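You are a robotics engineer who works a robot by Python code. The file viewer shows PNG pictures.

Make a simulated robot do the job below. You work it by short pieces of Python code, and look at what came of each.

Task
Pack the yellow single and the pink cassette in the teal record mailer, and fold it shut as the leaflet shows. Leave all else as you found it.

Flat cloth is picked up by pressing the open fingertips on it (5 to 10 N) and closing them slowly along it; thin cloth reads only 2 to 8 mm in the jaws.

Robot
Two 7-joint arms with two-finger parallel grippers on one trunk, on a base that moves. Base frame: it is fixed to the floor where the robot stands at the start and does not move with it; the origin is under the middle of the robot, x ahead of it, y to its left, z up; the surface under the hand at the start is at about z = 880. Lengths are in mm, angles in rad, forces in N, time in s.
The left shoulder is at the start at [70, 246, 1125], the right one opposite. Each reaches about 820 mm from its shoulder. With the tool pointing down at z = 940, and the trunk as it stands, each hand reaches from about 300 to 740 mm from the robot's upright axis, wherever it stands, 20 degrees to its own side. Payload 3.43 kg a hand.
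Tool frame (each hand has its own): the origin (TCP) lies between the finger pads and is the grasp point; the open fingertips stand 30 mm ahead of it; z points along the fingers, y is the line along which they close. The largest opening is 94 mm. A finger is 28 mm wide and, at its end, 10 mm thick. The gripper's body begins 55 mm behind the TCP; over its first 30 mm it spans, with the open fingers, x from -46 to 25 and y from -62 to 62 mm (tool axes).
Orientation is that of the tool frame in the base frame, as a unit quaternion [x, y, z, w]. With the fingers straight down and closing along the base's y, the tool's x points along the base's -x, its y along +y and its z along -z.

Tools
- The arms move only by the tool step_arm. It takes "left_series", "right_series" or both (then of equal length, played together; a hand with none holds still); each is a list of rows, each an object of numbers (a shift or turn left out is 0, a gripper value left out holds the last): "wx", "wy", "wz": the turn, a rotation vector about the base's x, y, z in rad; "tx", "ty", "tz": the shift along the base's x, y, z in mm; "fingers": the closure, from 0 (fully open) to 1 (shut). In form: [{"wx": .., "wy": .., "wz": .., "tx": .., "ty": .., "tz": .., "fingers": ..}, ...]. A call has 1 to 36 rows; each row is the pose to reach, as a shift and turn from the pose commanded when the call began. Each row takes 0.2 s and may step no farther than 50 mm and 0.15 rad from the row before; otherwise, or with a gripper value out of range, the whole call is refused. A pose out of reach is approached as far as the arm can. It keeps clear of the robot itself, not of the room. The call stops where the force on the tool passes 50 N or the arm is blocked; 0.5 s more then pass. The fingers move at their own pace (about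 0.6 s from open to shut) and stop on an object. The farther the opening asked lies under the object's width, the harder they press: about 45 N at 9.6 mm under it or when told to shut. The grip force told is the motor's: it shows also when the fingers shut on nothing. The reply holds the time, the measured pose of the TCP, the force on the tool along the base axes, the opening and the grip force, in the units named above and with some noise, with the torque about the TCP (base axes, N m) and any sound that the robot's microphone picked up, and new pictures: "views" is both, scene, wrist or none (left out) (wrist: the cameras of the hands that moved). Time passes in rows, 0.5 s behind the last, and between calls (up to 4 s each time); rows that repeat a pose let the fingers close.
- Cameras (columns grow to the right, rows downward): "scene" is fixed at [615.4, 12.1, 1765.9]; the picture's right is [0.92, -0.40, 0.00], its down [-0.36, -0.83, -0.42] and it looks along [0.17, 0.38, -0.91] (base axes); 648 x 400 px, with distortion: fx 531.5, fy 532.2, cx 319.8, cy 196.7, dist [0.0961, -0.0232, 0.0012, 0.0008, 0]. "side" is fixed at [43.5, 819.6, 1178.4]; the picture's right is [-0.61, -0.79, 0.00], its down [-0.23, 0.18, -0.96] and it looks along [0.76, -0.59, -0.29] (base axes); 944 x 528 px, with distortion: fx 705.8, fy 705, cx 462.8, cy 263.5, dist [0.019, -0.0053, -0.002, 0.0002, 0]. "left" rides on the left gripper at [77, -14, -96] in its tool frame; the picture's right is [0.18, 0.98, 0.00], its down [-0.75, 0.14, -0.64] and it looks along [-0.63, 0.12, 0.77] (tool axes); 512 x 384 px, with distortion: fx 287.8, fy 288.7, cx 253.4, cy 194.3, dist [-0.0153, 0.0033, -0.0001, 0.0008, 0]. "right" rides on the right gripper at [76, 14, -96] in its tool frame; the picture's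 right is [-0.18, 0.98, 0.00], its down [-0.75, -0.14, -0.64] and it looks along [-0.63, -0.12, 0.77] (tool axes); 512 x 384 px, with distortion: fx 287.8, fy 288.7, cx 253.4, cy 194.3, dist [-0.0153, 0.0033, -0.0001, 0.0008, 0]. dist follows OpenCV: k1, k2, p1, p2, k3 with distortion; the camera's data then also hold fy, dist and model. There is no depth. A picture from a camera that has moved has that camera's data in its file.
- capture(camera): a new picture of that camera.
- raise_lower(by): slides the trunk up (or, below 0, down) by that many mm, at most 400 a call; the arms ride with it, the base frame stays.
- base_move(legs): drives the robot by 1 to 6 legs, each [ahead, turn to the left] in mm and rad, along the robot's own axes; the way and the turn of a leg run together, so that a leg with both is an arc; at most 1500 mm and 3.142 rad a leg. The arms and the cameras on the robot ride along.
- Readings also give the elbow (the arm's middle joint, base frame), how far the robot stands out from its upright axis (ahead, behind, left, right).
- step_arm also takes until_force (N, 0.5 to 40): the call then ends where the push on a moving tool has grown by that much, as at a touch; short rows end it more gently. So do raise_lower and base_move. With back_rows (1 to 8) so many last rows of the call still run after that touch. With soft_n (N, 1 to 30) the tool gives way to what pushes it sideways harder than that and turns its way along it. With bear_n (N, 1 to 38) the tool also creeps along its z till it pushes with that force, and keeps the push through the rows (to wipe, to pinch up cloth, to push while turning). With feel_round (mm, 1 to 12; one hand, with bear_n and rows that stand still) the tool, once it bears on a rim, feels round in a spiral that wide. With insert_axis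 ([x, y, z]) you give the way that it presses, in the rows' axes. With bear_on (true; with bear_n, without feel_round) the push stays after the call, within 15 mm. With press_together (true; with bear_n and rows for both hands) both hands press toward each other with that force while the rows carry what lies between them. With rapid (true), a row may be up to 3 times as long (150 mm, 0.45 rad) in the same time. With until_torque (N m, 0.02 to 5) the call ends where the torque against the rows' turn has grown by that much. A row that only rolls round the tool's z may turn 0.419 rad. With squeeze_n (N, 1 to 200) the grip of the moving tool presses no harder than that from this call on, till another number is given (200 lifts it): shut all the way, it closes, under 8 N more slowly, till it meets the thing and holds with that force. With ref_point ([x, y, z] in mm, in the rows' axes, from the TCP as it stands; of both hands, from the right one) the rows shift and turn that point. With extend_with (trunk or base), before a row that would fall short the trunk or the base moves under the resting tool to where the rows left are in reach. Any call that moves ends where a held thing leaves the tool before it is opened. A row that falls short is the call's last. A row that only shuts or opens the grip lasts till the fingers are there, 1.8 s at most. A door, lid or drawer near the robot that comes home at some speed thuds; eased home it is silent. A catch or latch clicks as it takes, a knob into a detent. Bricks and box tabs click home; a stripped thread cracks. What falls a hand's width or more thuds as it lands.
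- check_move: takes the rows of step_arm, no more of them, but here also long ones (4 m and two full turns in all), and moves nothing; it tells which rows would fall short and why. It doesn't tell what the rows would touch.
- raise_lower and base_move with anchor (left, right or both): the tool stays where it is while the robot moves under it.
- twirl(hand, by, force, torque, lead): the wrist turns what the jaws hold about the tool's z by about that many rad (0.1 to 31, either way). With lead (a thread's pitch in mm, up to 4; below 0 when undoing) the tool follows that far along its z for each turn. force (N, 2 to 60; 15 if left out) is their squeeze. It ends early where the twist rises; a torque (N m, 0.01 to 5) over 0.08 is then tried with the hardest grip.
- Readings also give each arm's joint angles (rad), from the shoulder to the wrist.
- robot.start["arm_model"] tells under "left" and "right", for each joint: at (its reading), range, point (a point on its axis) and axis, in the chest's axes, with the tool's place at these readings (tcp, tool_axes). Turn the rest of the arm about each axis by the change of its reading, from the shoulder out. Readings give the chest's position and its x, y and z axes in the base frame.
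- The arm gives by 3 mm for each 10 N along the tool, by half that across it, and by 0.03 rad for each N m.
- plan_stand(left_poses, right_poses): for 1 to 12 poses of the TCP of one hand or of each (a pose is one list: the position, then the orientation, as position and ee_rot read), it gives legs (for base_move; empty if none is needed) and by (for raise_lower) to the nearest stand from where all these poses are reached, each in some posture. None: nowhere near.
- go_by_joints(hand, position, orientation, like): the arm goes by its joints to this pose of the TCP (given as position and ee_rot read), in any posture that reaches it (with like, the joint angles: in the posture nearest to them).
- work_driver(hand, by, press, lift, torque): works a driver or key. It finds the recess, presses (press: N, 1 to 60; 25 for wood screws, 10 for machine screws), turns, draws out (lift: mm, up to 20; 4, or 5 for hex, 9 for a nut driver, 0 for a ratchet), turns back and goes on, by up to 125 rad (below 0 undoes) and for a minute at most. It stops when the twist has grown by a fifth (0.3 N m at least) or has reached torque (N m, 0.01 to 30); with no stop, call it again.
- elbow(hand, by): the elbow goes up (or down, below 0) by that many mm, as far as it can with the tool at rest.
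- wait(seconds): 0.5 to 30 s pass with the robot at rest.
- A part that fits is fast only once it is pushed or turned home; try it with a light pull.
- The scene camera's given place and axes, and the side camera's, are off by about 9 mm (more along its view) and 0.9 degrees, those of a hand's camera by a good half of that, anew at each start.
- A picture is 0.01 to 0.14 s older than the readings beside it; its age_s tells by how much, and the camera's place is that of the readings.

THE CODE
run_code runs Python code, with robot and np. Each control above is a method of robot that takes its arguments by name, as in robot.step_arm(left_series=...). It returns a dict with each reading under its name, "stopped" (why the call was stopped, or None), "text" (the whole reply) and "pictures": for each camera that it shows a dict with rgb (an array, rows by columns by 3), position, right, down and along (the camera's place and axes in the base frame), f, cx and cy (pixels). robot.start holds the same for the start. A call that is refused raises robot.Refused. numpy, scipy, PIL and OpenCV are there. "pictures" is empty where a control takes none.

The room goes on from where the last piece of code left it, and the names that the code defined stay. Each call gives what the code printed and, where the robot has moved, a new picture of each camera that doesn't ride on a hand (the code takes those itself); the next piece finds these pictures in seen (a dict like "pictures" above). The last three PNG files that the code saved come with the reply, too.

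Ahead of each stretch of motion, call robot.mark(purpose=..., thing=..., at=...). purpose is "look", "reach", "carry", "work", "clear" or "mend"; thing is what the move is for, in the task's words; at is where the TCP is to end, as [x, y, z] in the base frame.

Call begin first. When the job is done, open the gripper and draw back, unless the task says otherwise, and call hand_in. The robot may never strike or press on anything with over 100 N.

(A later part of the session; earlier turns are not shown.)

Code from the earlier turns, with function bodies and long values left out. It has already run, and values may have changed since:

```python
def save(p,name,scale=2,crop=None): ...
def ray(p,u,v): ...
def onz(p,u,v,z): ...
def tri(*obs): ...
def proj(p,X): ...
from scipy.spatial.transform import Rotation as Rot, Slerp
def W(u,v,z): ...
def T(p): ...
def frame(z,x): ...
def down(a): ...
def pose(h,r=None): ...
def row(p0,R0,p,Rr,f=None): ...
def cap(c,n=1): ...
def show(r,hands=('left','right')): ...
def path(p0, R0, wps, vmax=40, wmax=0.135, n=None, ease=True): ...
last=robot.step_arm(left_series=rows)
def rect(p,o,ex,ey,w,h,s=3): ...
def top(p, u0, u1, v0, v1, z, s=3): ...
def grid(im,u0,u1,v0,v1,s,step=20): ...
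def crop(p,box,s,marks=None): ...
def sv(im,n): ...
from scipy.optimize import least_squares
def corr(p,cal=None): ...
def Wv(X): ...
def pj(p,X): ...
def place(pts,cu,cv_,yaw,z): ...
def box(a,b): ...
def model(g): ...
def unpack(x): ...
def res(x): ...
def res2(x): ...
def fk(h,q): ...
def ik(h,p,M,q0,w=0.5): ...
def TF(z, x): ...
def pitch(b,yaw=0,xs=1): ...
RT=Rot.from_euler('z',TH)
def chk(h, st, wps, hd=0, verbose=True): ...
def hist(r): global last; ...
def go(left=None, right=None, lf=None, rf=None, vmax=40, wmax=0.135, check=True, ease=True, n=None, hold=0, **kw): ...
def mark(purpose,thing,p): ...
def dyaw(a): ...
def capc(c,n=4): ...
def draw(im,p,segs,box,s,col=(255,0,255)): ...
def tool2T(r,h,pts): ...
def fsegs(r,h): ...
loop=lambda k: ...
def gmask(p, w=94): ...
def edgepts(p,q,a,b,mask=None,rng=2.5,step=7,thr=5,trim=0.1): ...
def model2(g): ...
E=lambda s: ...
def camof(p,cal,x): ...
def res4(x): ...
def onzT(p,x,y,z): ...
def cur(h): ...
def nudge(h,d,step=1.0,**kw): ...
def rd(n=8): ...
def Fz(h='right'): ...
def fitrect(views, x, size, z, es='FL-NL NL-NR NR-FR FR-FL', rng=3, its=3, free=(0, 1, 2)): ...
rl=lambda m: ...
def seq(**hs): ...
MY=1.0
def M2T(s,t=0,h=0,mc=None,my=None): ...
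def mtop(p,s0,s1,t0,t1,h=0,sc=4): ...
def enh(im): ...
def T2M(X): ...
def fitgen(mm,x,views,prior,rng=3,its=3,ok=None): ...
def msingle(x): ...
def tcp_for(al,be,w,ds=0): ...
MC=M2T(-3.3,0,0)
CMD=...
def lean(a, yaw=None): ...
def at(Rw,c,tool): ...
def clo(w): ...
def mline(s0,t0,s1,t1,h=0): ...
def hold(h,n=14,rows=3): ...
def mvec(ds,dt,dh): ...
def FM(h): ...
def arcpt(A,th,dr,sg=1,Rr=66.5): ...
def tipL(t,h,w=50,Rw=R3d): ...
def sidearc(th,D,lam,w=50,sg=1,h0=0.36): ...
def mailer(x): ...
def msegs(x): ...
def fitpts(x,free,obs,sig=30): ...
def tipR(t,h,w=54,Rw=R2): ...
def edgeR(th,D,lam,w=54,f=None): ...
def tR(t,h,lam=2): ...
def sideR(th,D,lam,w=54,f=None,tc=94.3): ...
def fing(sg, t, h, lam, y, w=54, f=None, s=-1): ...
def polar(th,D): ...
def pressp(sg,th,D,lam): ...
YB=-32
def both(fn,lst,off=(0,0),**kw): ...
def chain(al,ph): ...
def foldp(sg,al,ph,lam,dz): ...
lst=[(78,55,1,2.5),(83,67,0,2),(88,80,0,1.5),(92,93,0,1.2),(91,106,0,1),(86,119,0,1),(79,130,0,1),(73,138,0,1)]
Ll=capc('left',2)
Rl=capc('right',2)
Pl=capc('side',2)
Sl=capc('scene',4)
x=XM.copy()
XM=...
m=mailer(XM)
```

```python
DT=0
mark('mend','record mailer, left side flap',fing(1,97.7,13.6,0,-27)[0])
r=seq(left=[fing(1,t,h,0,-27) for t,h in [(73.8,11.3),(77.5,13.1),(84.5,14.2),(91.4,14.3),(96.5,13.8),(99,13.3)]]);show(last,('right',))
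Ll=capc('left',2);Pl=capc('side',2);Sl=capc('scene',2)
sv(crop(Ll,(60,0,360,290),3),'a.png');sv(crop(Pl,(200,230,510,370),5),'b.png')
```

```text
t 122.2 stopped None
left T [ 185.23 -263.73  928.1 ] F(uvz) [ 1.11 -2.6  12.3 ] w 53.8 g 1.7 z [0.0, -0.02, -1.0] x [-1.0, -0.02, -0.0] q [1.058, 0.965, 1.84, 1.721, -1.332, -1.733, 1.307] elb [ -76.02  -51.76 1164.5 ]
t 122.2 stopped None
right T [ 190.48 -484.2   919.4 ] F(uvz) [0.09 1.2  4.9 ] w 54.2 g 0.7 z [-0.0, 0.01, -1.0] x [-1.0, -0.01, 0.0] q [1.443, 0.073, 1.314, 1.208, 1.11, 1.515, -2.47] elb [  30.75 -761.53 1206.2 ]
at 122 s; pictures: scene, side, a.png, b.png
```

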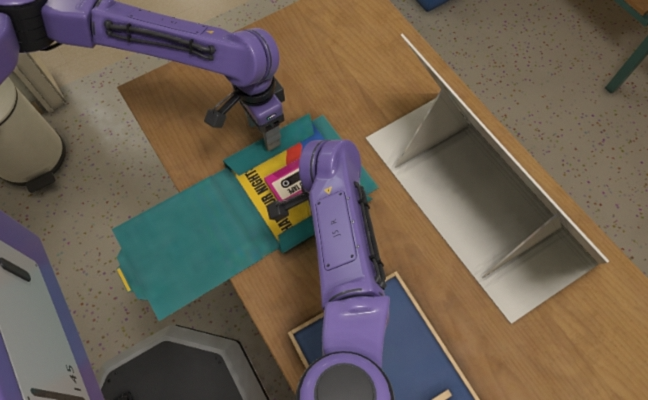

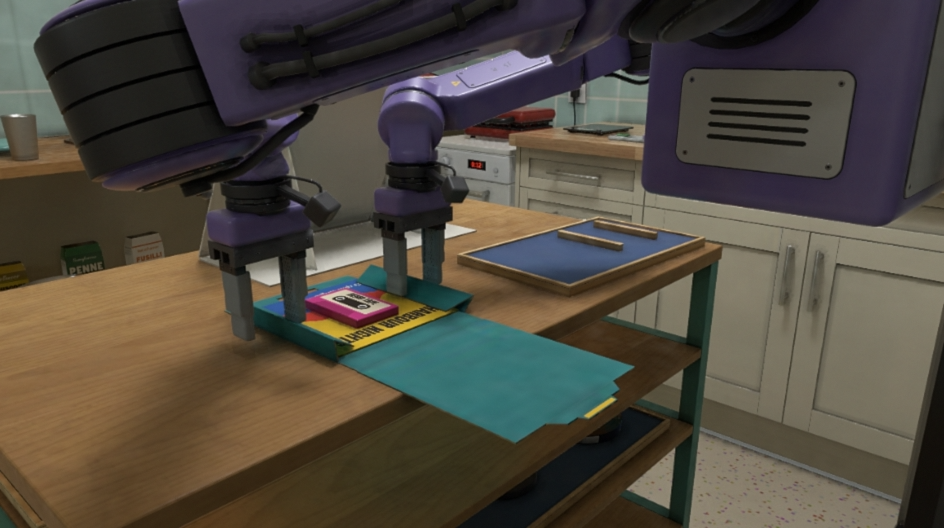

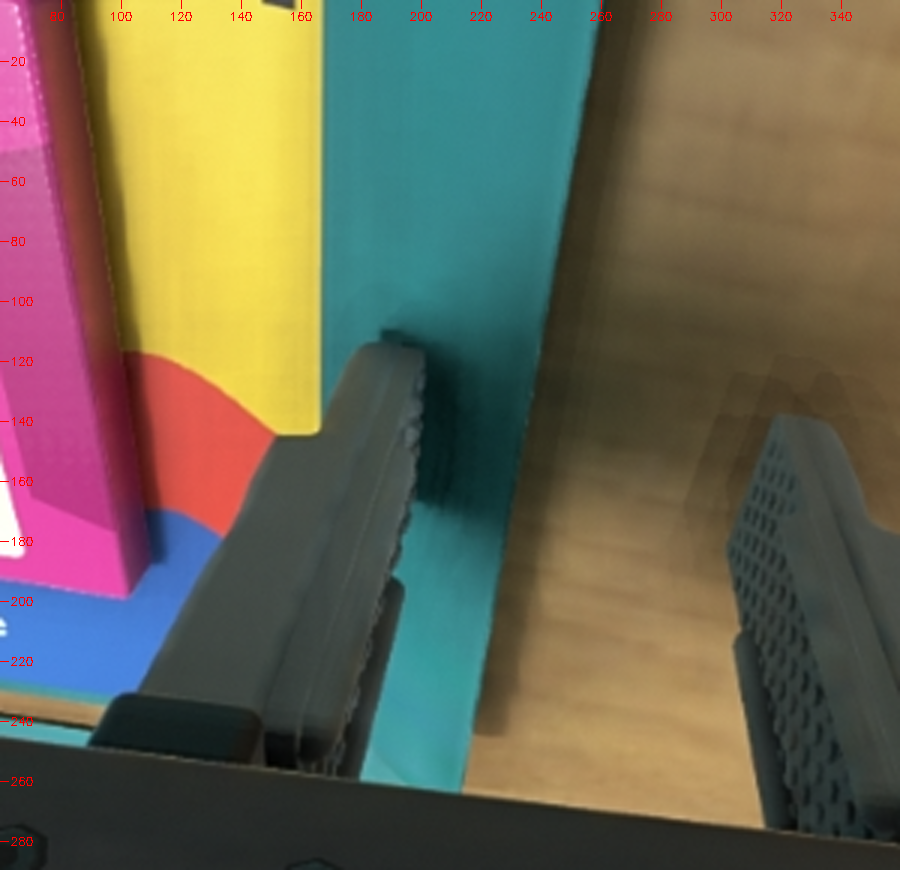

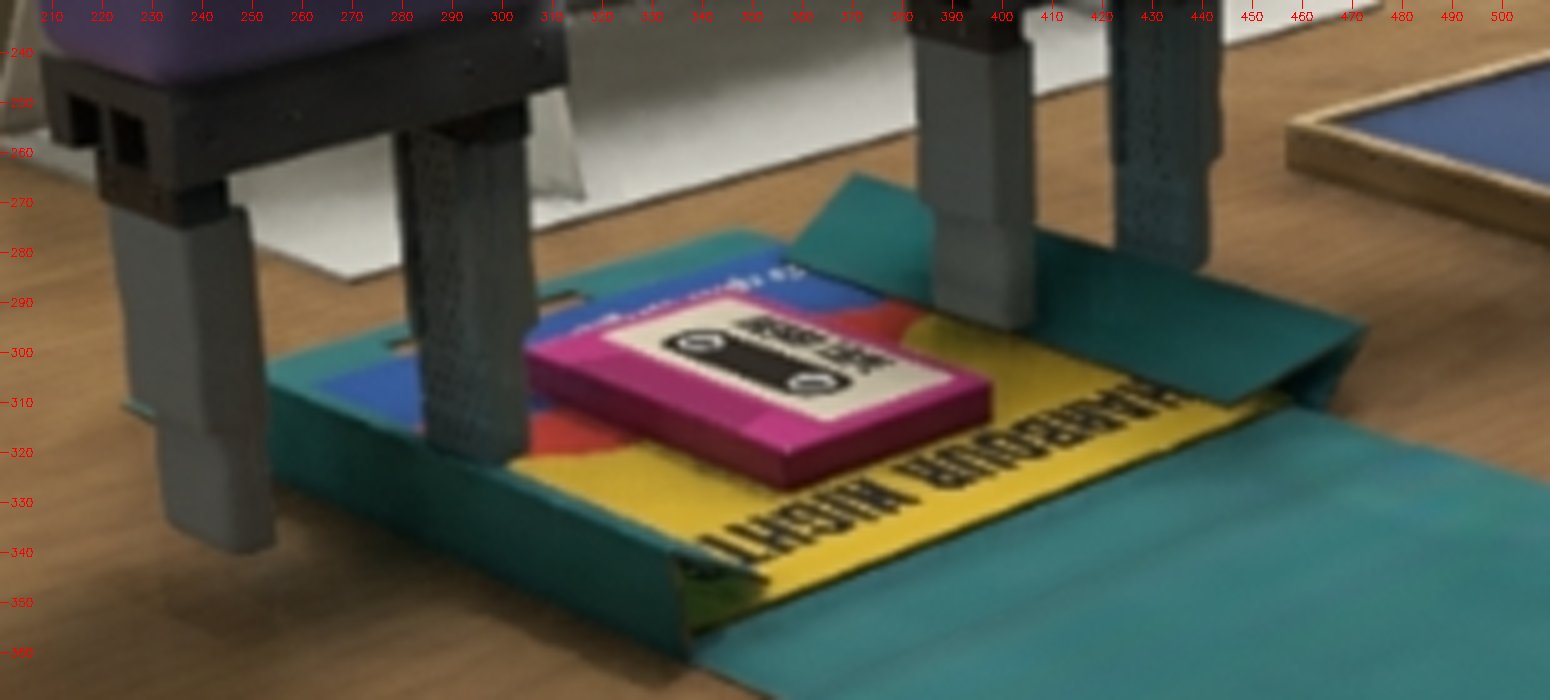

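```python
def wallp(al,lam,rr=23,tc=86.5):
    a=np.radians(al);return fing(-1,tc+rr*np.cos(a)+0.8*np.sin(a),1.25+rr*np.sin(a)-0.8*np.cos(a),lam,27)
mark('work','record mailer, right side wall',wallp(140,20)[0])
r=seq(right=[fing(-1,70,17,3,-27),fing(-1,68,28,9,-27),fing(-1,68,38,15,-27),wallp(38,20,29),wallp(55,20,24),wallp(78,20),wallp(100,20),wallp(120,20),wallp(134,20),wallp(141,20)]);show(last,('left',))
Rm=capc('right',2);Pm=capc('side',2)
sv(crop(Rm,(100,0,460,290),3),'a.png');sv(crop(Pm,(200,230,510,370),5),'b.png')
```

```text
t 124.7 stopped None
right T [ 190.59 -442.82  936.  ] F(uvz) [-0.14 -7.37  6.8 ] w 54.6 g 1.9 z [-0.01, 0.34, -0.94] x [-1.0, -0.01, 0.0] q [1.325, 0.164, 1.504, 1.276, 1.182, 1.297, -2.459] elb [  21.54 -787.41 1178.6 ]
t 124.7 stopped None
left T [ 185.09 -263.31  927.6 ] F(uvz) [ 0.34  0.25 11.2 ] w 53.6 g 0.0 z [0.01, -0.01, -1.0] x [-1.0, -0.02, -0.01] q [1.056, 0.963, 1.836, 1.719, -1.342, -1.733, 1.309] elb [ -72.11  -53.29 1165.6 ]
at 126 s; pictures: scene, side, a.png, b.png
```

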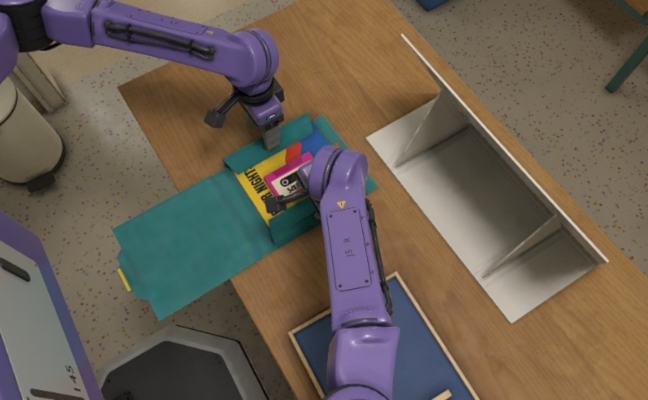

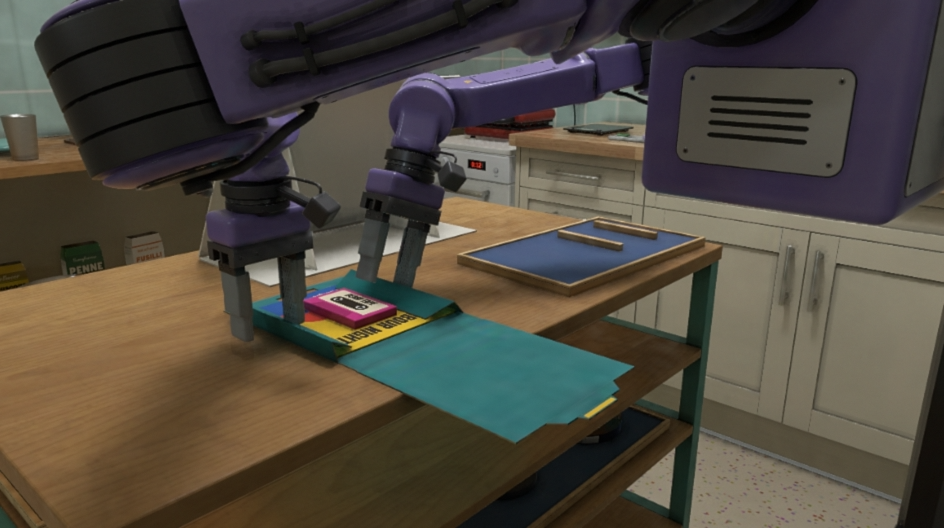

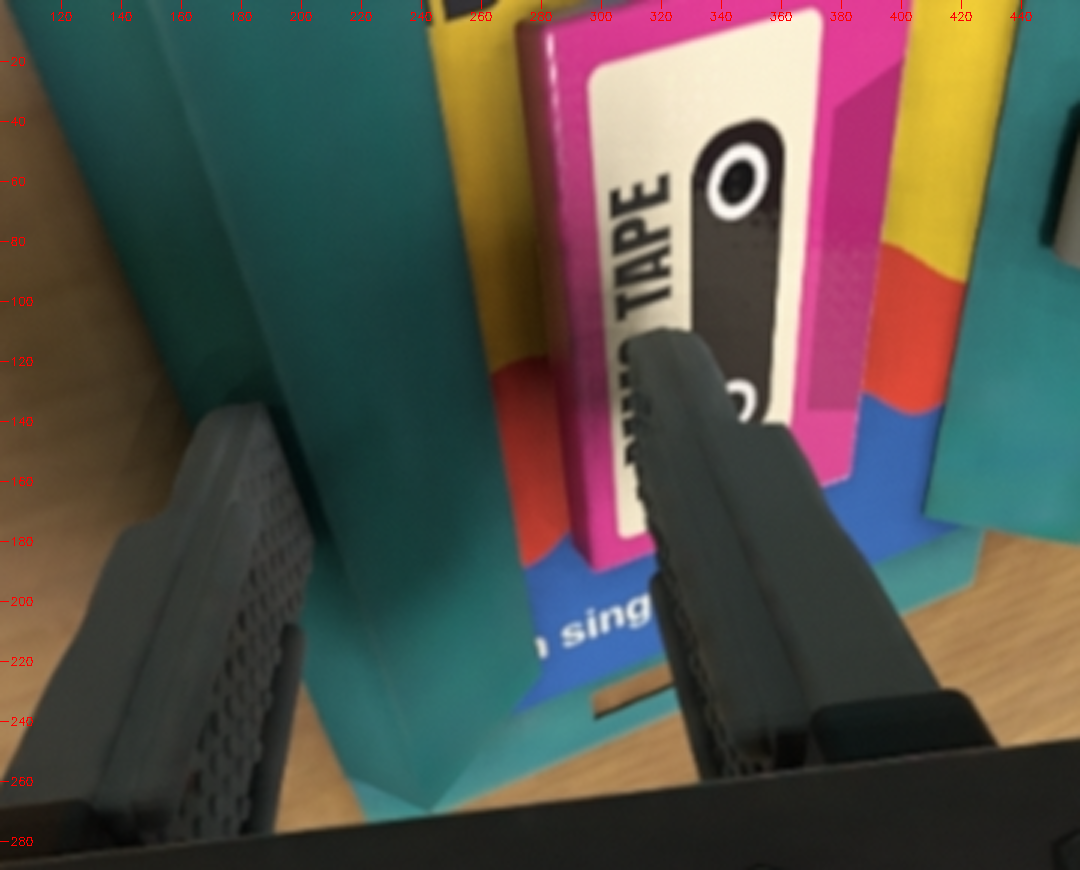

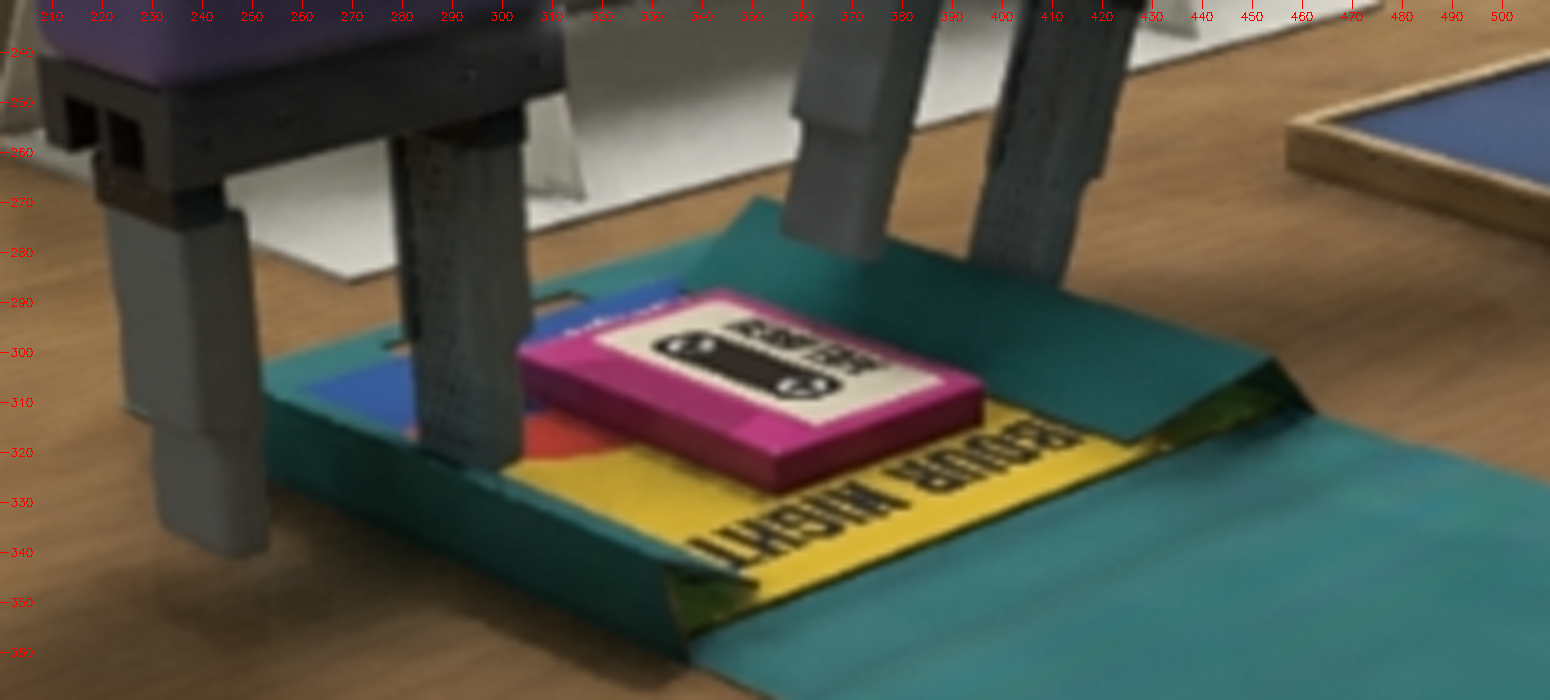

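```python
def vert(s,t,h,yaw=0,pit=0):
    # hand down, tips' middle at (s,t,h); pit>0 leans the body away from the robot
    Rw=Rot.from_euler('z',MY+yaw,degrees=True)*Rot.from_euler('y',pit,degrees=True)*frame([0,0,-1],[-1,0,0])
    return at(Rw,M2T(s,t,h),(0,0,30))
mark('clear','record mailer, side flaps',vert(0,-120,75)[0])
r=seq(left=[fing(1,t,h,0,-27) for t,h in [(96,20),(92,32),(88,46),(87,60),(86,70)]],
      right=[wallp(125,20),wallp(98,19),wallp(70,18,25),fing(-1,112,45,12,27),fing(-1,125,68,5,27)])
mark('reach','record mailer, hold it down',vert(-73,9,6)[0])
r=go(left=[vert(-45,45,72),vert(-73,9,45),vert(-73,9,8)],right=[vert(40,-150,80)],vmax=35)
Pn=capc('side',4);Sn=capc('scene',4);Ln=capc('left',2);Rn=capc('right',2)
sv(crop(Pn,(200,230,510,390),5),'a.png');save(Ln,'left.png');save(Rn,'right.png')
```

```text
t 127.5 stopped None
left T [ 186.1  -274.29  976.9 ] F(uvz) [-0.25  0.34  0.1 ] w 53.2 g 0.1 z [-0.0, -0.0, -1.0] x [-1.0, -0.02, 0.0] q [1.161, 0.972, 1.84, 1.784, -1.208, -1.874, 1.424] elb [ -66.07  -50.28 1180.9 ]
right T [ 192.81 -485.48  977.9 ] F(uvz) [ 0.27  0.46 -0.4 ] w 53.9 g 0.0 z [-0.0, 0.09, -1.0] x [-1.0, -0.02, 0.0] q [1.525, 0.173, 1.393, 1.342, 1.154, 1.545, -2.47] elb [  27.4  -790.05 1231.  ]
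t 129.4 stopped None
left T [ 115.6  -379.35  915.7 ] F(uvz) [ 0.42 -0.57 -0.4 ] w 53.2 g 0.1 z [-0.0, -0.0, -1.0] x [-1.0, -0.02, 0.0] q [1.047, 0.801, 1.735, 1.937, -1.417, -1.806, 1.73] elb [ -43.69  -88.3  1141.7 ]
right T [ 234.48 -536.13  988.5 ] F(uvz) [ 0.17 -0.23  0.3 ] w 53.9 g 0.0 z [-0.0, 0.0, -1.0] x [-1.0, -0.01, 0.0] q [1.583, 0.185, 1.337, 1.215, 1.183, 1.623, -2.646] elb [  29.81 -796.   1244.9 ]
at 129 s; pictures: scene, side, a.png, left.png, right.png
```

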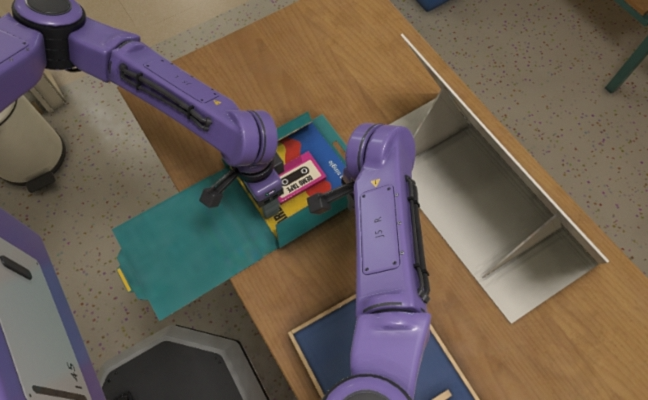

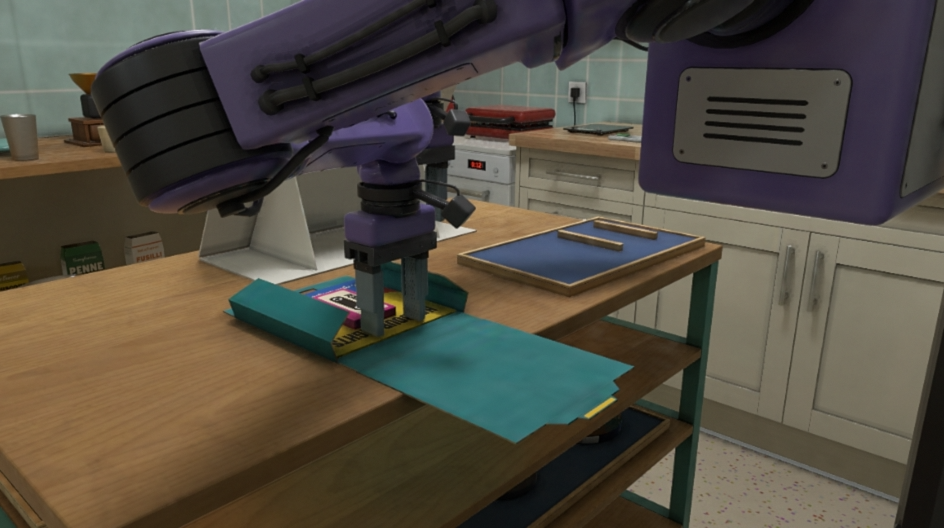

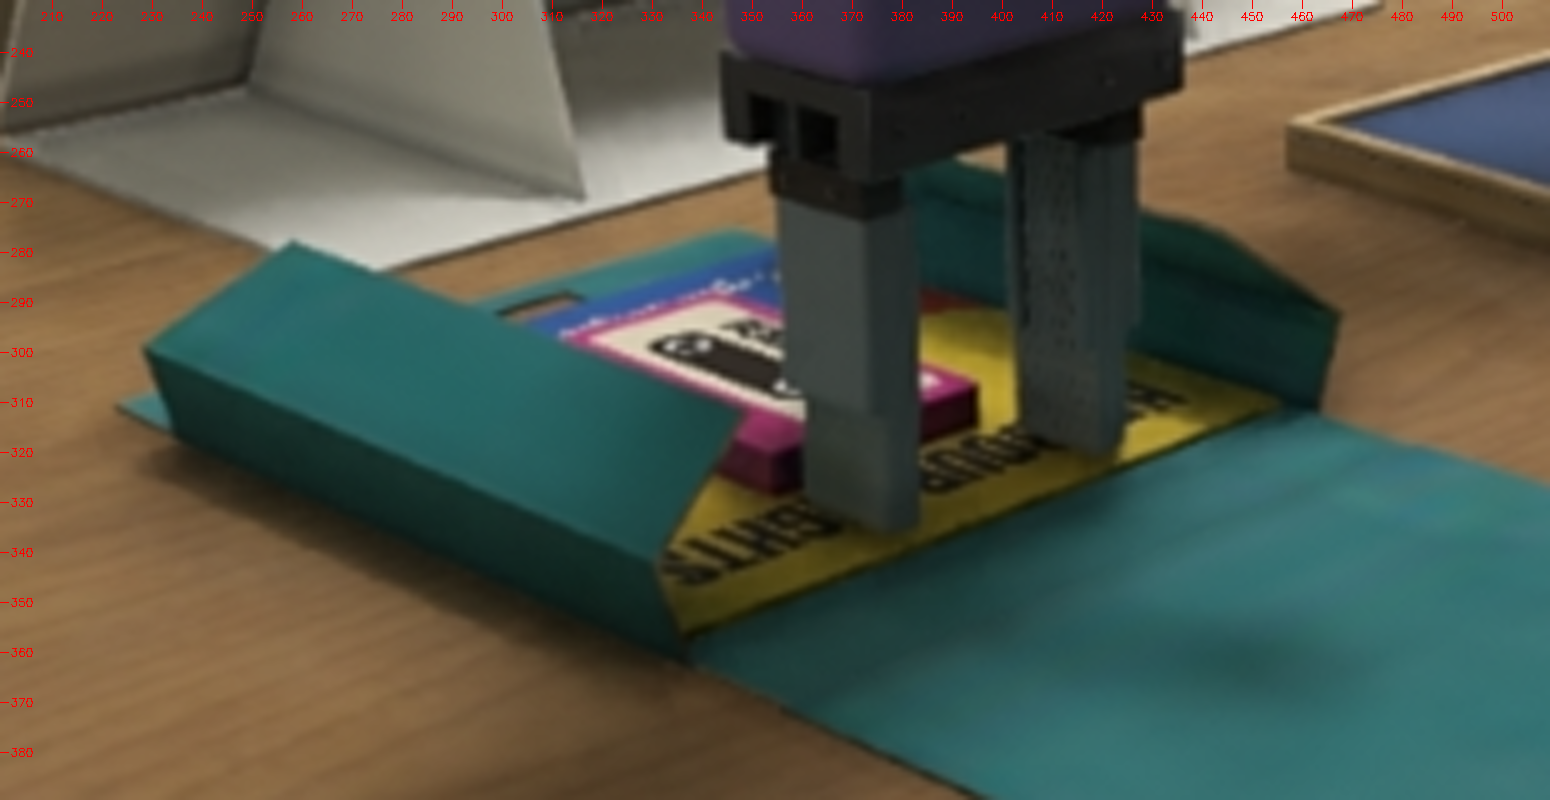

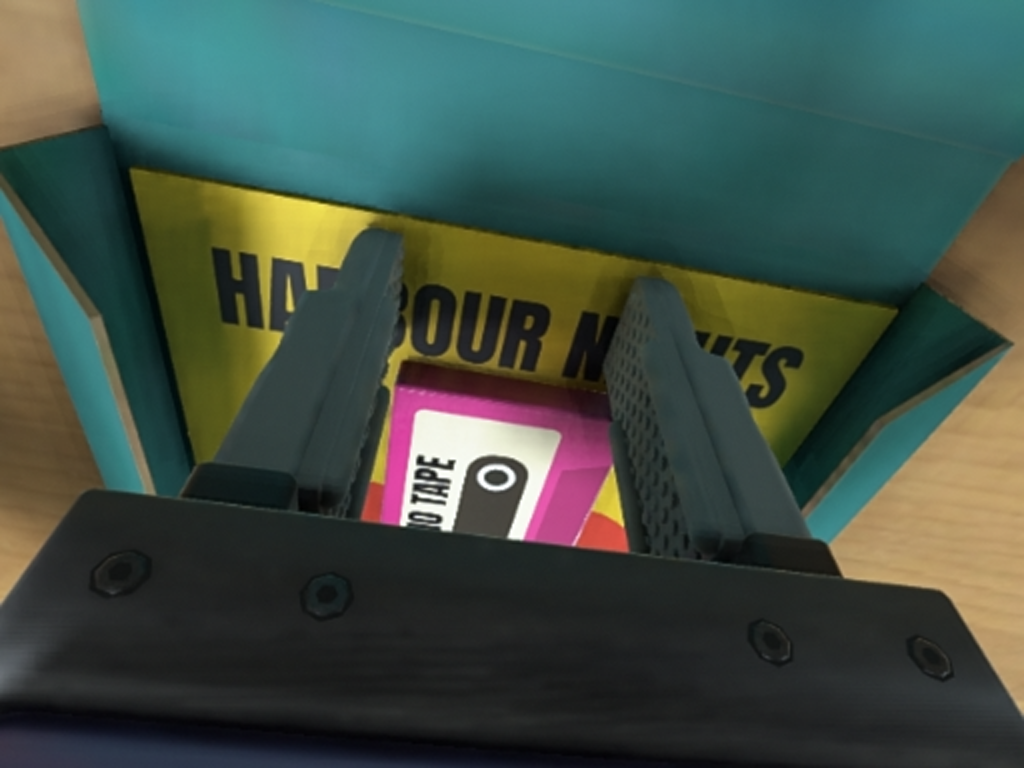

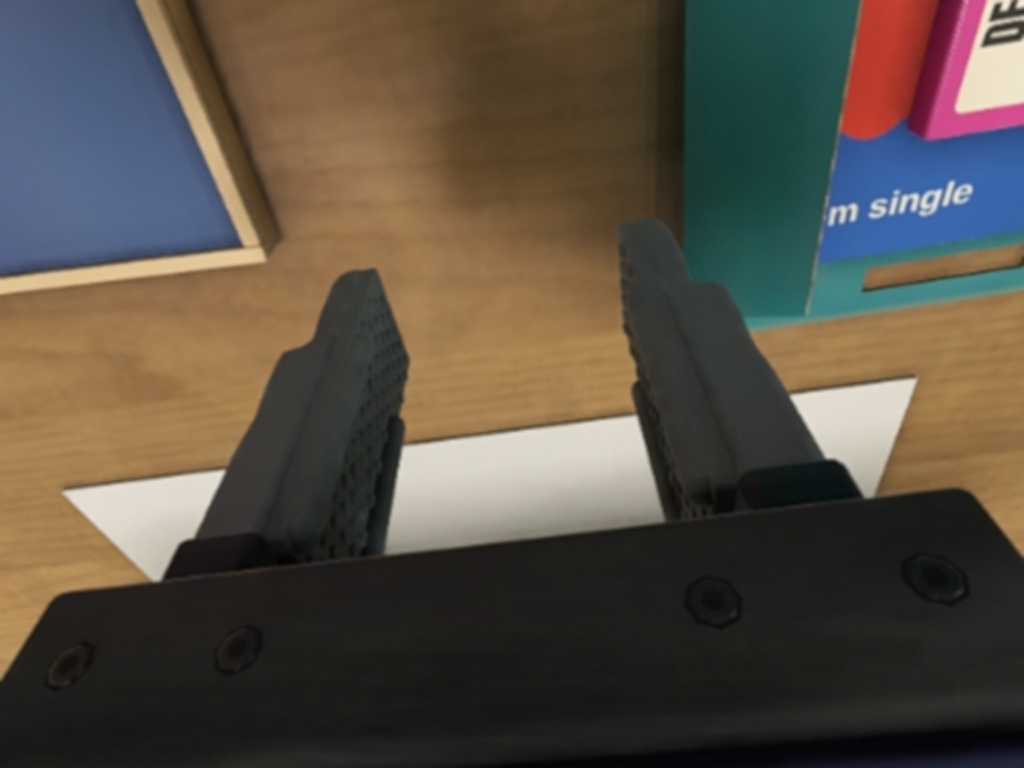

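```python
Pn=capc('side');Sn=capc('scene');Ln=capc('left');Rn=capc('right')
save(Pn,'a.png',1.5);save(Sn,'b.png',2)
sv(np.hstack([Ln['rgb'],Rn['rgb']]),'c.png')
print(XM, MC, MY, DT)
show(last)
```

```text
[ -1.82   7.85  -0.56 131.1   68.76  52.26 149.62   0.     0.     0.     0.     0.  ] [ 190.01 -386.07  879.5 ] 1.0 0
t 129.4 stopped None
left T [ 115.6  -379.35  915.7 ] F(uvz) [ 0.42 -0.57 -0.4 ] w 53.2 g 0.1 z [-0.0, -0.0, -1.0] x [-1.0, -0.02, 0.0] q [1.047, 0.801, 1.735, 1.937, -1.417, -1.806, 1.73] elb [ -43.69  -88.3  1141.7 ]
right T [ 234.48 -536.13  988.5 ] F(uvz) [ 0.17 -0.23  0.3 ] w 53.9 g 0.0 z [-0.0, 0.0, -1.0] x [-1.0, -0.01, 0.0] q [1.583, 0.185, 1.337, 1.215, 1.183, 1.623, -2.646] elb [  29.81 -796.   1244.9 ]
at 129 s; pictures: a.png, b.png, c.png
```

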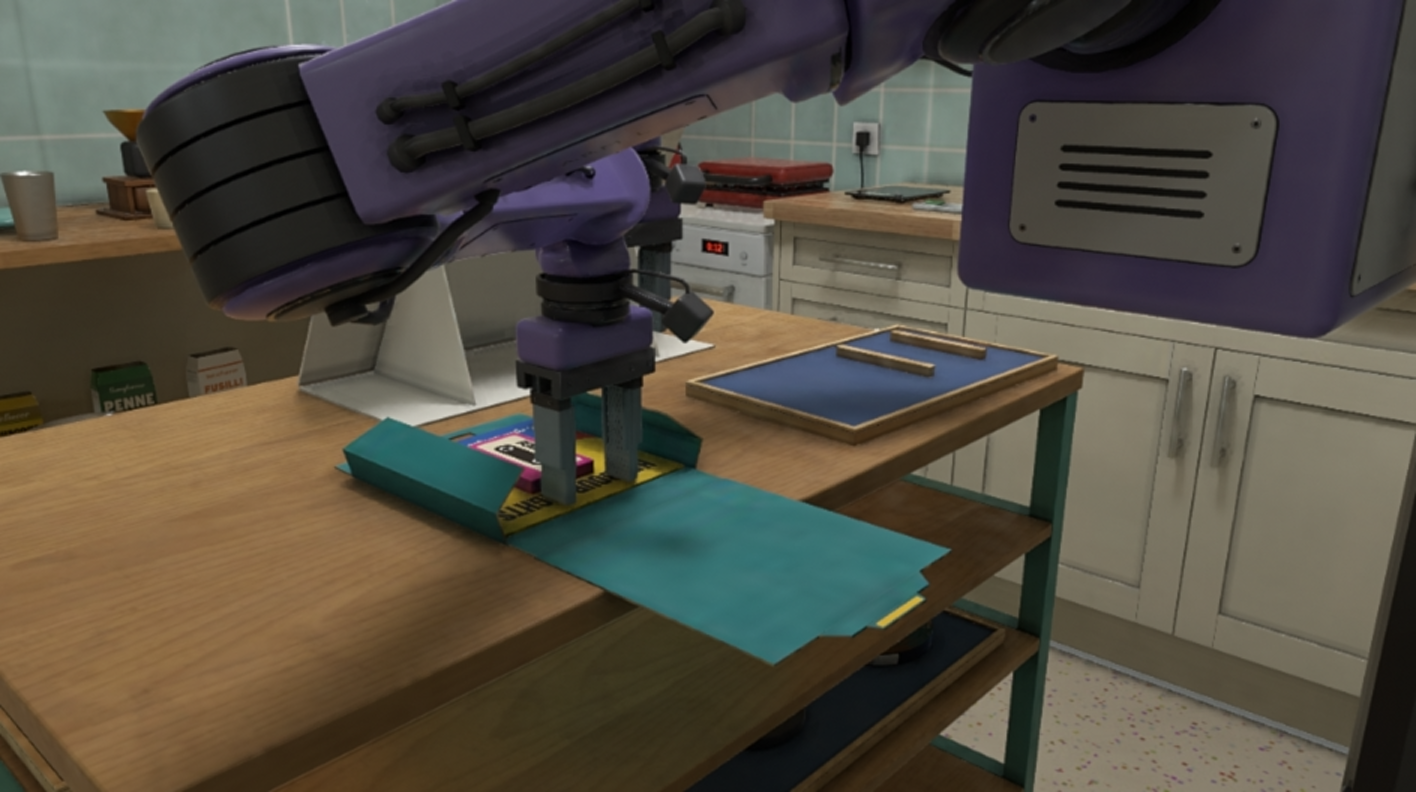

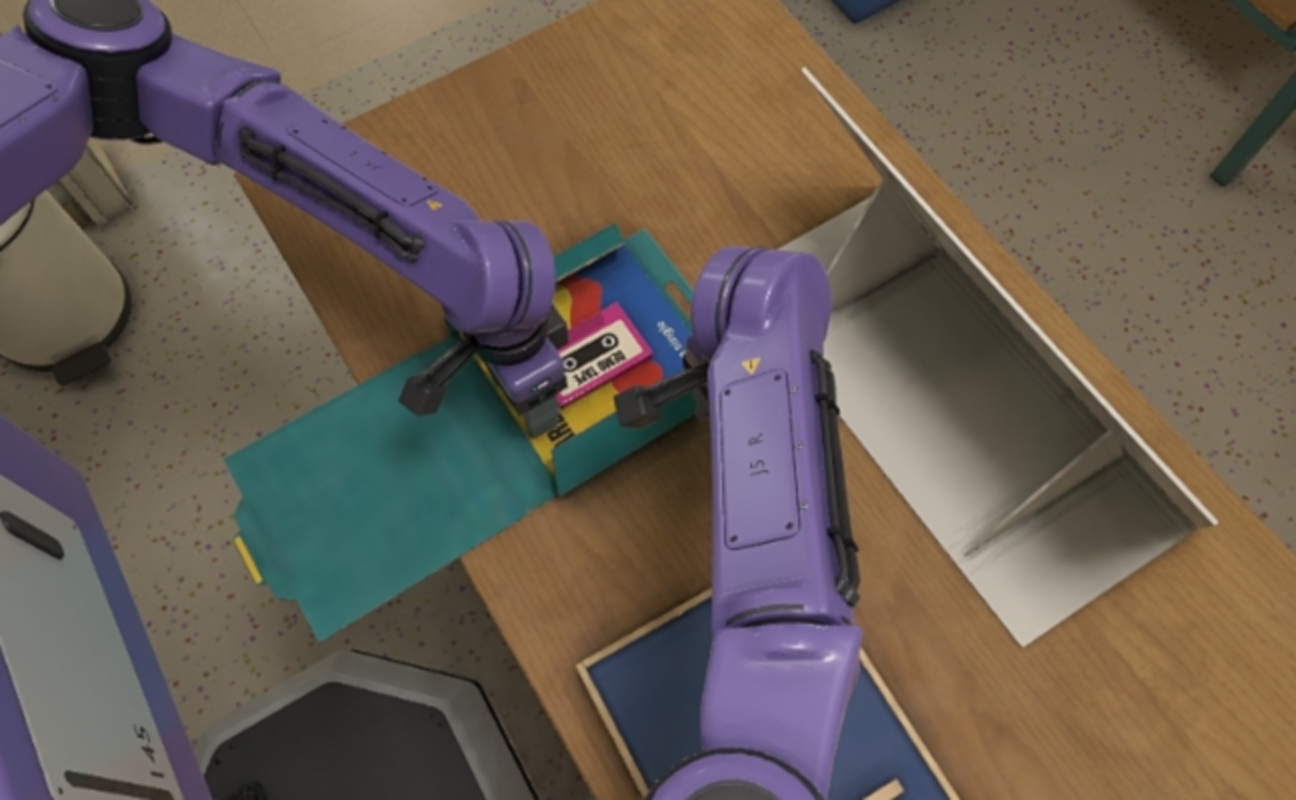

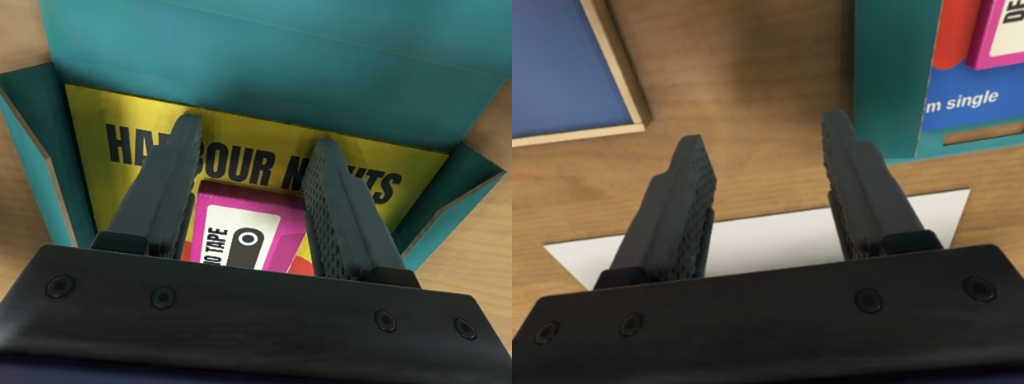

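```python
sv(crop(Sn,(0,180,200,400),4),'a.png');sv(crop(Pn,(600,0,944,528),2),'b.png')
print(T(last['chest position']),last['robot x, y, heading']);print(last['text'])
```

```text
[-323.12 -514.71 1249.8 ] [260.1, 215.7, 0.134]
clock: 129.4
left_position: [672.9, 419.1, 915.7]
left_ee_rot: [-0.087, 0.996, -0.002, -0.001]
left_wrist_force: [0.5, -0.5, -0.4]
left_torque: [-0.01, -0.02, 0.0]
left_width: 53.2
left_grasp_force: 0.1
left_joint angles: [1.047, 0.801, 1.735, 1.937, -1.417, -1.806, 1.73]
left_elbow: [470.5, 682.0, 1141.7]
right_position: [814.6, 282.6, 988.5]
right_ee_rot: [-0.085, 0.996, 0.0, -0.002]
right_wrist_force: [0.2, -0.2, 0.3]
right_torque: [0.0, 0.04, 0.0]
right_width: 53.9
right_grasp_force: 0.0
right_joint angles: [1.583, 0.185, 1.337, 1.215, 1.183, 1.623, -2.646]
right_elbow: [652.6, -5.8, 1244.9]
left joints allow a turn about the tool's z of: [4.712, -1.222]
right joints allow a turn about the tool's z of: [6.283, -0.349]
trunk travel left (down, up): [-830.0, 10.0]
robot x, y, heading: [260.1, 215.7, 0.134]
stands out: [614.0, 272.0, 502.0, 345.0]
chest position: [260.4, 217.5, 1249.8]
chest axes: [[0.9914, 0.1306, -0.0002], [-0.1306, 0.9914, -0.0002], [0.0001, 0.0002, 1.0]]
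at 129 s; pictures: a.png, b.png
```

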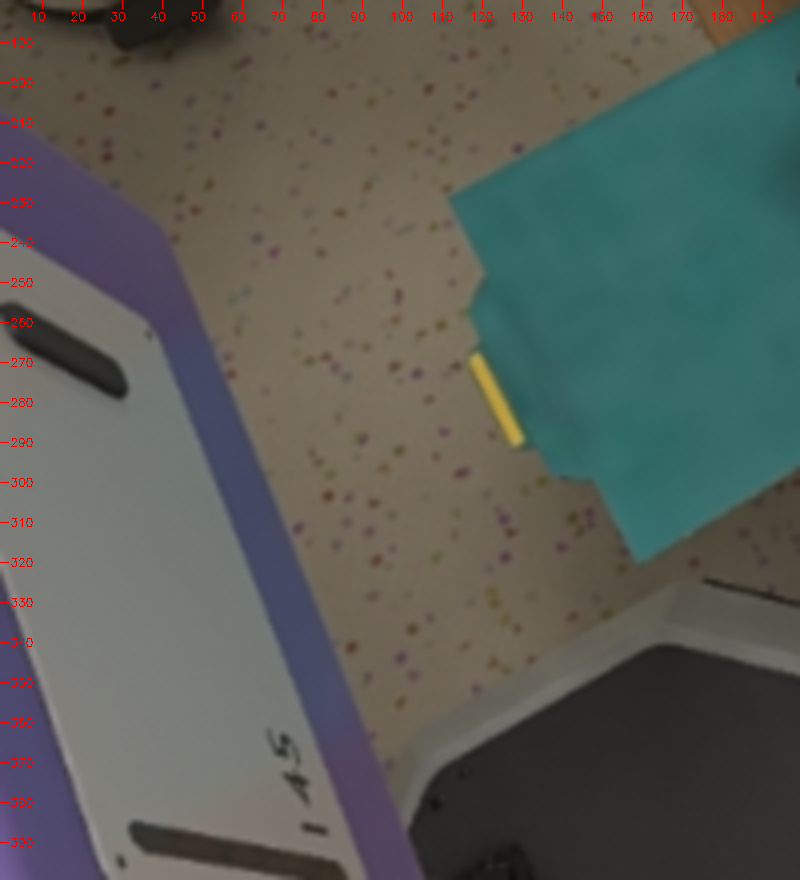

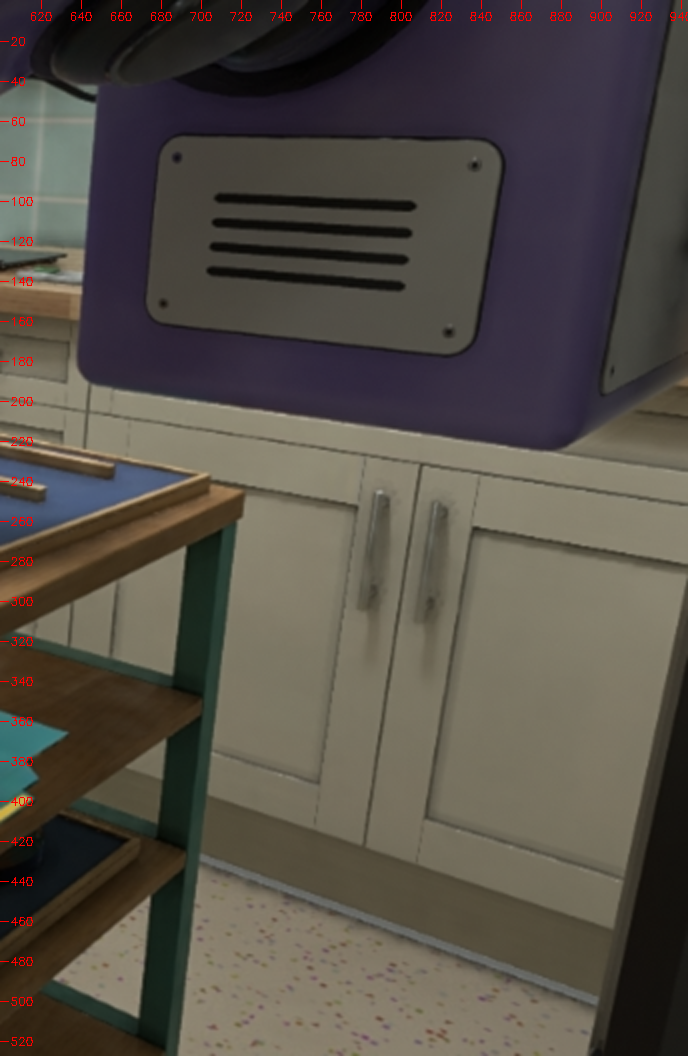

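```python
def tri(obs,x0):
    f=lambda X:np.concatenate([(pj(corr(p),np.array([X]))[0]-np.array(q)) for p,q in obs])
    s=least_squares(f,np.array(x0,float));print(s.x.round(1),s.fun.round(1));return s.x
tri([(Pn,(638,191)),(Sn,(41,236))],(-200,-350,1050))
for du,dv,hd in[(-50,-25,14),(-55,-20,10),(-60,-30,0),(-50,0,14)]:
    mc=np.array([188+du,-376.5+dv,879.5])
    Rv=vert(0,0,0)[1]
    A=[(mc+[140,0,45],Rv),(mc+[140,0,30],Rv),(mc+[95,0,50],Rv)]
    print(du,dv,hd,chk('right',(-324,-516,1250),A,hd,False)[:300])
    B=[(mc+[100,-60,120],Rv),at(lean(-50),np.array([-75,mc[1]-130,860]),(0,0,30)),at(lean(-50),np.array([-75,mc[1]-77,860]),(0,0,30)),at(lean(-50),np.array([-30,mc[1]-77,990]),(0,0,30)),at(lean(-50),np.array([60,mc[1]-77,1020]),(0,0,30))]
    print('   B',chk('right',(-324,-516,1250),B,hd,False)[:400])
```

```text
[-191.1 -355.  1083.2] [-0.1 -0.  -0.1  0.2]
-50 -25 14 every row is in reach
   B right hand would fall short: row 4, 5 (row 4: joint 4 at its end (1 is at the shoulder); short by 70.0 mm and 0.0 rad; another posture of the arm reaches the last pose; with extend_with the robot looks for a place from which the rows are in reach)
-55 -20 10 every row is in reach
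   B right hand would fall short: row 4 (row 4: joint 4 at its end (1 is at the shoulder); short by 36.0 mm and 0.0 rad; another posture of the arm reaches the last pose; with extend_with the robot looks for a place from which the rows are in reach)
-60 -30 0 right hand would fall short: row 1, 2, 3 (row 1: the arm would meet the robot's body; short by 25.0 mm and 0.0 rad; the last pose is in reach with the trunk moved by -150.0 mm; with extend_with the robot looks for a place from which the rows are in reach)
   B every row is in reach
-50 0 14 every row is in reach
   B right hand would fall short: row 4 (row 4: joint 4 at its end (1 is at the shoulder); short by 51.0 mm and 0.0 rad; another posture of the arm reaches the last pose; with extend_with the robot looks for a place from which the rows are in reach)
at 129 s; pictures: scene, side
```

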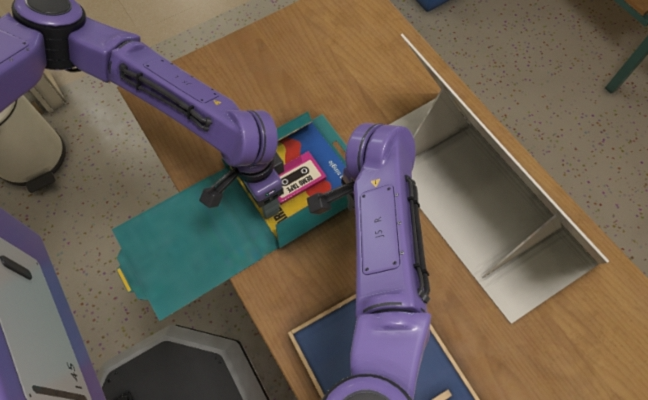

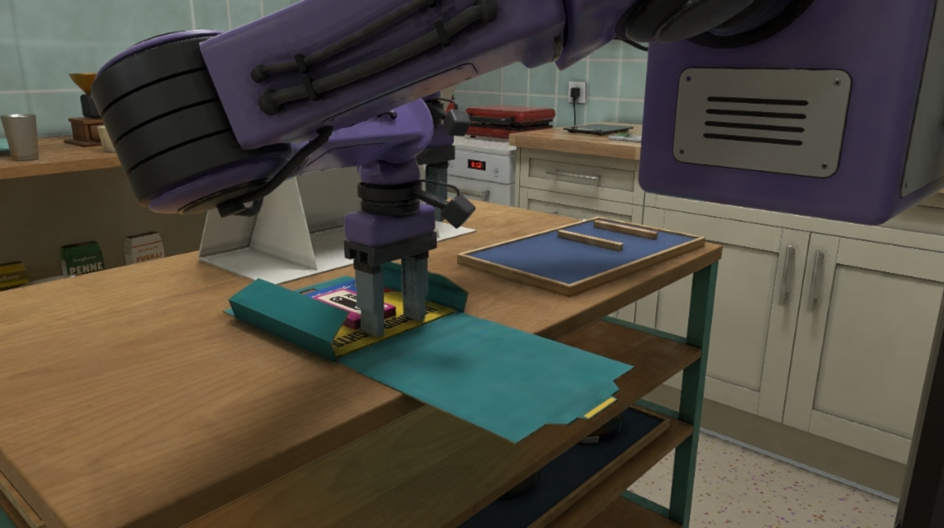

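```python
Rv=vert(0,0,0)[1]
LW=[vert(-70,9,62),vert(-20,14,82),vert(60,14,82),vert(108,9,76)]
RW=[vert(20,-152,82),vert(-55,-135,82),vert(-76,-40,80),vert(-76,9,62),vert(-76,9,9)]
# timing: left leads
pl,Rl=CMD['left'];pr,Rr_=CMD['right']
oL=path(pl,Rl,[(Wv(p),RT*R_) for p,R_ in LW],40,0.135);oR=path(pr,Rr_,[(Wv(p),RT*R_) for p,R_ in RW],36,0.135)
print(len(oL),len(oR))
N=max(len(oL),len(oR));oL+=[oL[-1]]*(N-len(oL))
for a,b in zip(oL,oR):print(T2M(T(a[0])).round(0),T2M(T(b[0])).round(0))
fl=np.interp(range(N),[2,7],[clo(54),clo(3)])
args=dict(left_series=[row(pl,Rl,*o,f) for o,f in zip(oL,fl)],right_series=[row(pr,Rr_,*o) for o in oR])
print(robot.check_move(**args)['text'])
```

```text
8 10
[-73.   9.  59.] [  23. -152.  112.]
[-70.   9.  90.] [ -12. -146.  112.]
[-47.  12. 107.] [ -46. -138.  112.]
[-10.  14. 112.] [ -64. -126.  112.]
[ 24.  15. 112.] [-72. -92. 111.]
[ 58.  14. 112.] [-75. -52. 110.]
[ 91.  11. 109.] [-76. -14. 106.]
[108.   9. 106.] [-76.   9.  90.]
[108.   9. 106.] [-76.   9.  60.]
[108.   9. 106.] [-76.   9.  39.]
every row is in reach
at 129 s; pictures: scene, side
```

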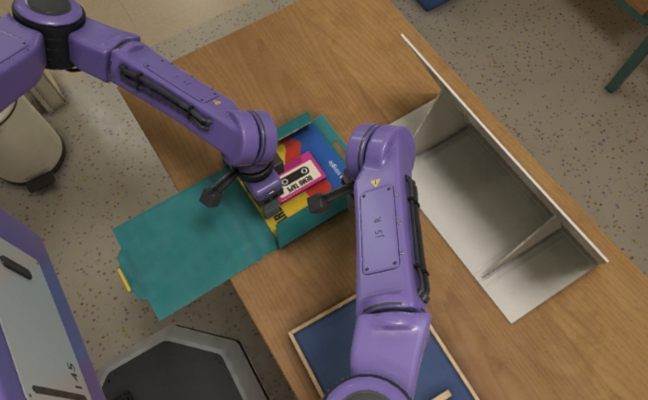

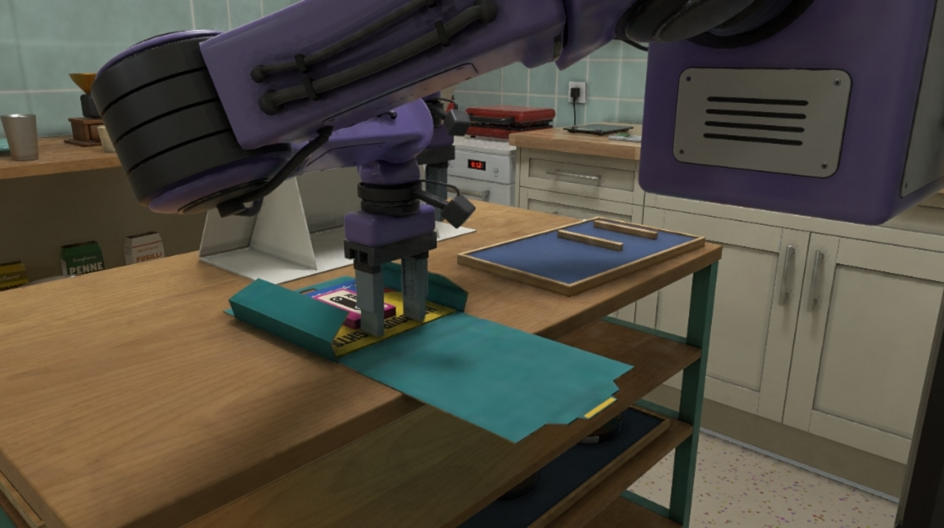

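```python
tips=[(36,-151,81),(20,-152,82),(-5,-150,82),(-35,-146,82),(-60,-140,82),(-73,-125,82),(-76,-92,82),(-76,-52,81),(-76,-14,76),(-76,9,60),(-76,9,32),(-76,9,15),(-76,9,9)]
oR=[(Wv(vert(*q)[0]),RT*Rv) for q in tips]
oL=path(pl,Rl,[(Wv(p),RT*R_) for p,R_ in LW],40,0.135);N=len(oR);oL+=[oL[-1]]*(N-len(oL))
fl=np.interp(range(N),[2,7],[clo(54),clo(3)])
mark('reach','teal record mailer',vert(-76,9,9)[0])
r=seq(left=[(T(p),RT.inv()*R_,f) for (p,R_),f in zip(oL,fl)],right=[(T(p),RT.inv()*R_,None) for p,R_ in oR])
Ln=capc('left');Rn=capc('right');sv(np.hstack([Ln['rgb'],Rn['rgb']]),'c.png')
```

```text
t 132.6 stopped None
left T [ 296.93 -377.79  981.6 ] F(uvz) [ 0.17 -0.23  0.8 ] w 3.2 g 0.0 z [0.0, -0.0, -1.0] x [-1.0, -0.02, -0.0] q [1.269, 0.417, 1.843, 1.127, -1.258, -1.923, 1.337] elb [  19.61 -185.67 1175.2 ]
right T [ 115.74 -377.85  917.3 ] F(uvz) [ 0.17 -0.84  0.4 ] w 53.9 g 0.0 z [-0.0, 0.0, -1.0] x [-1.0, -0.01, 0.0] q [1.41, -0.194, 1.311, 1.155, 1.066, 1.545, -2.257] elb [  17.57 -684.76 1198.8 ]
at 133 s; pictures: scene, side, c.png
```

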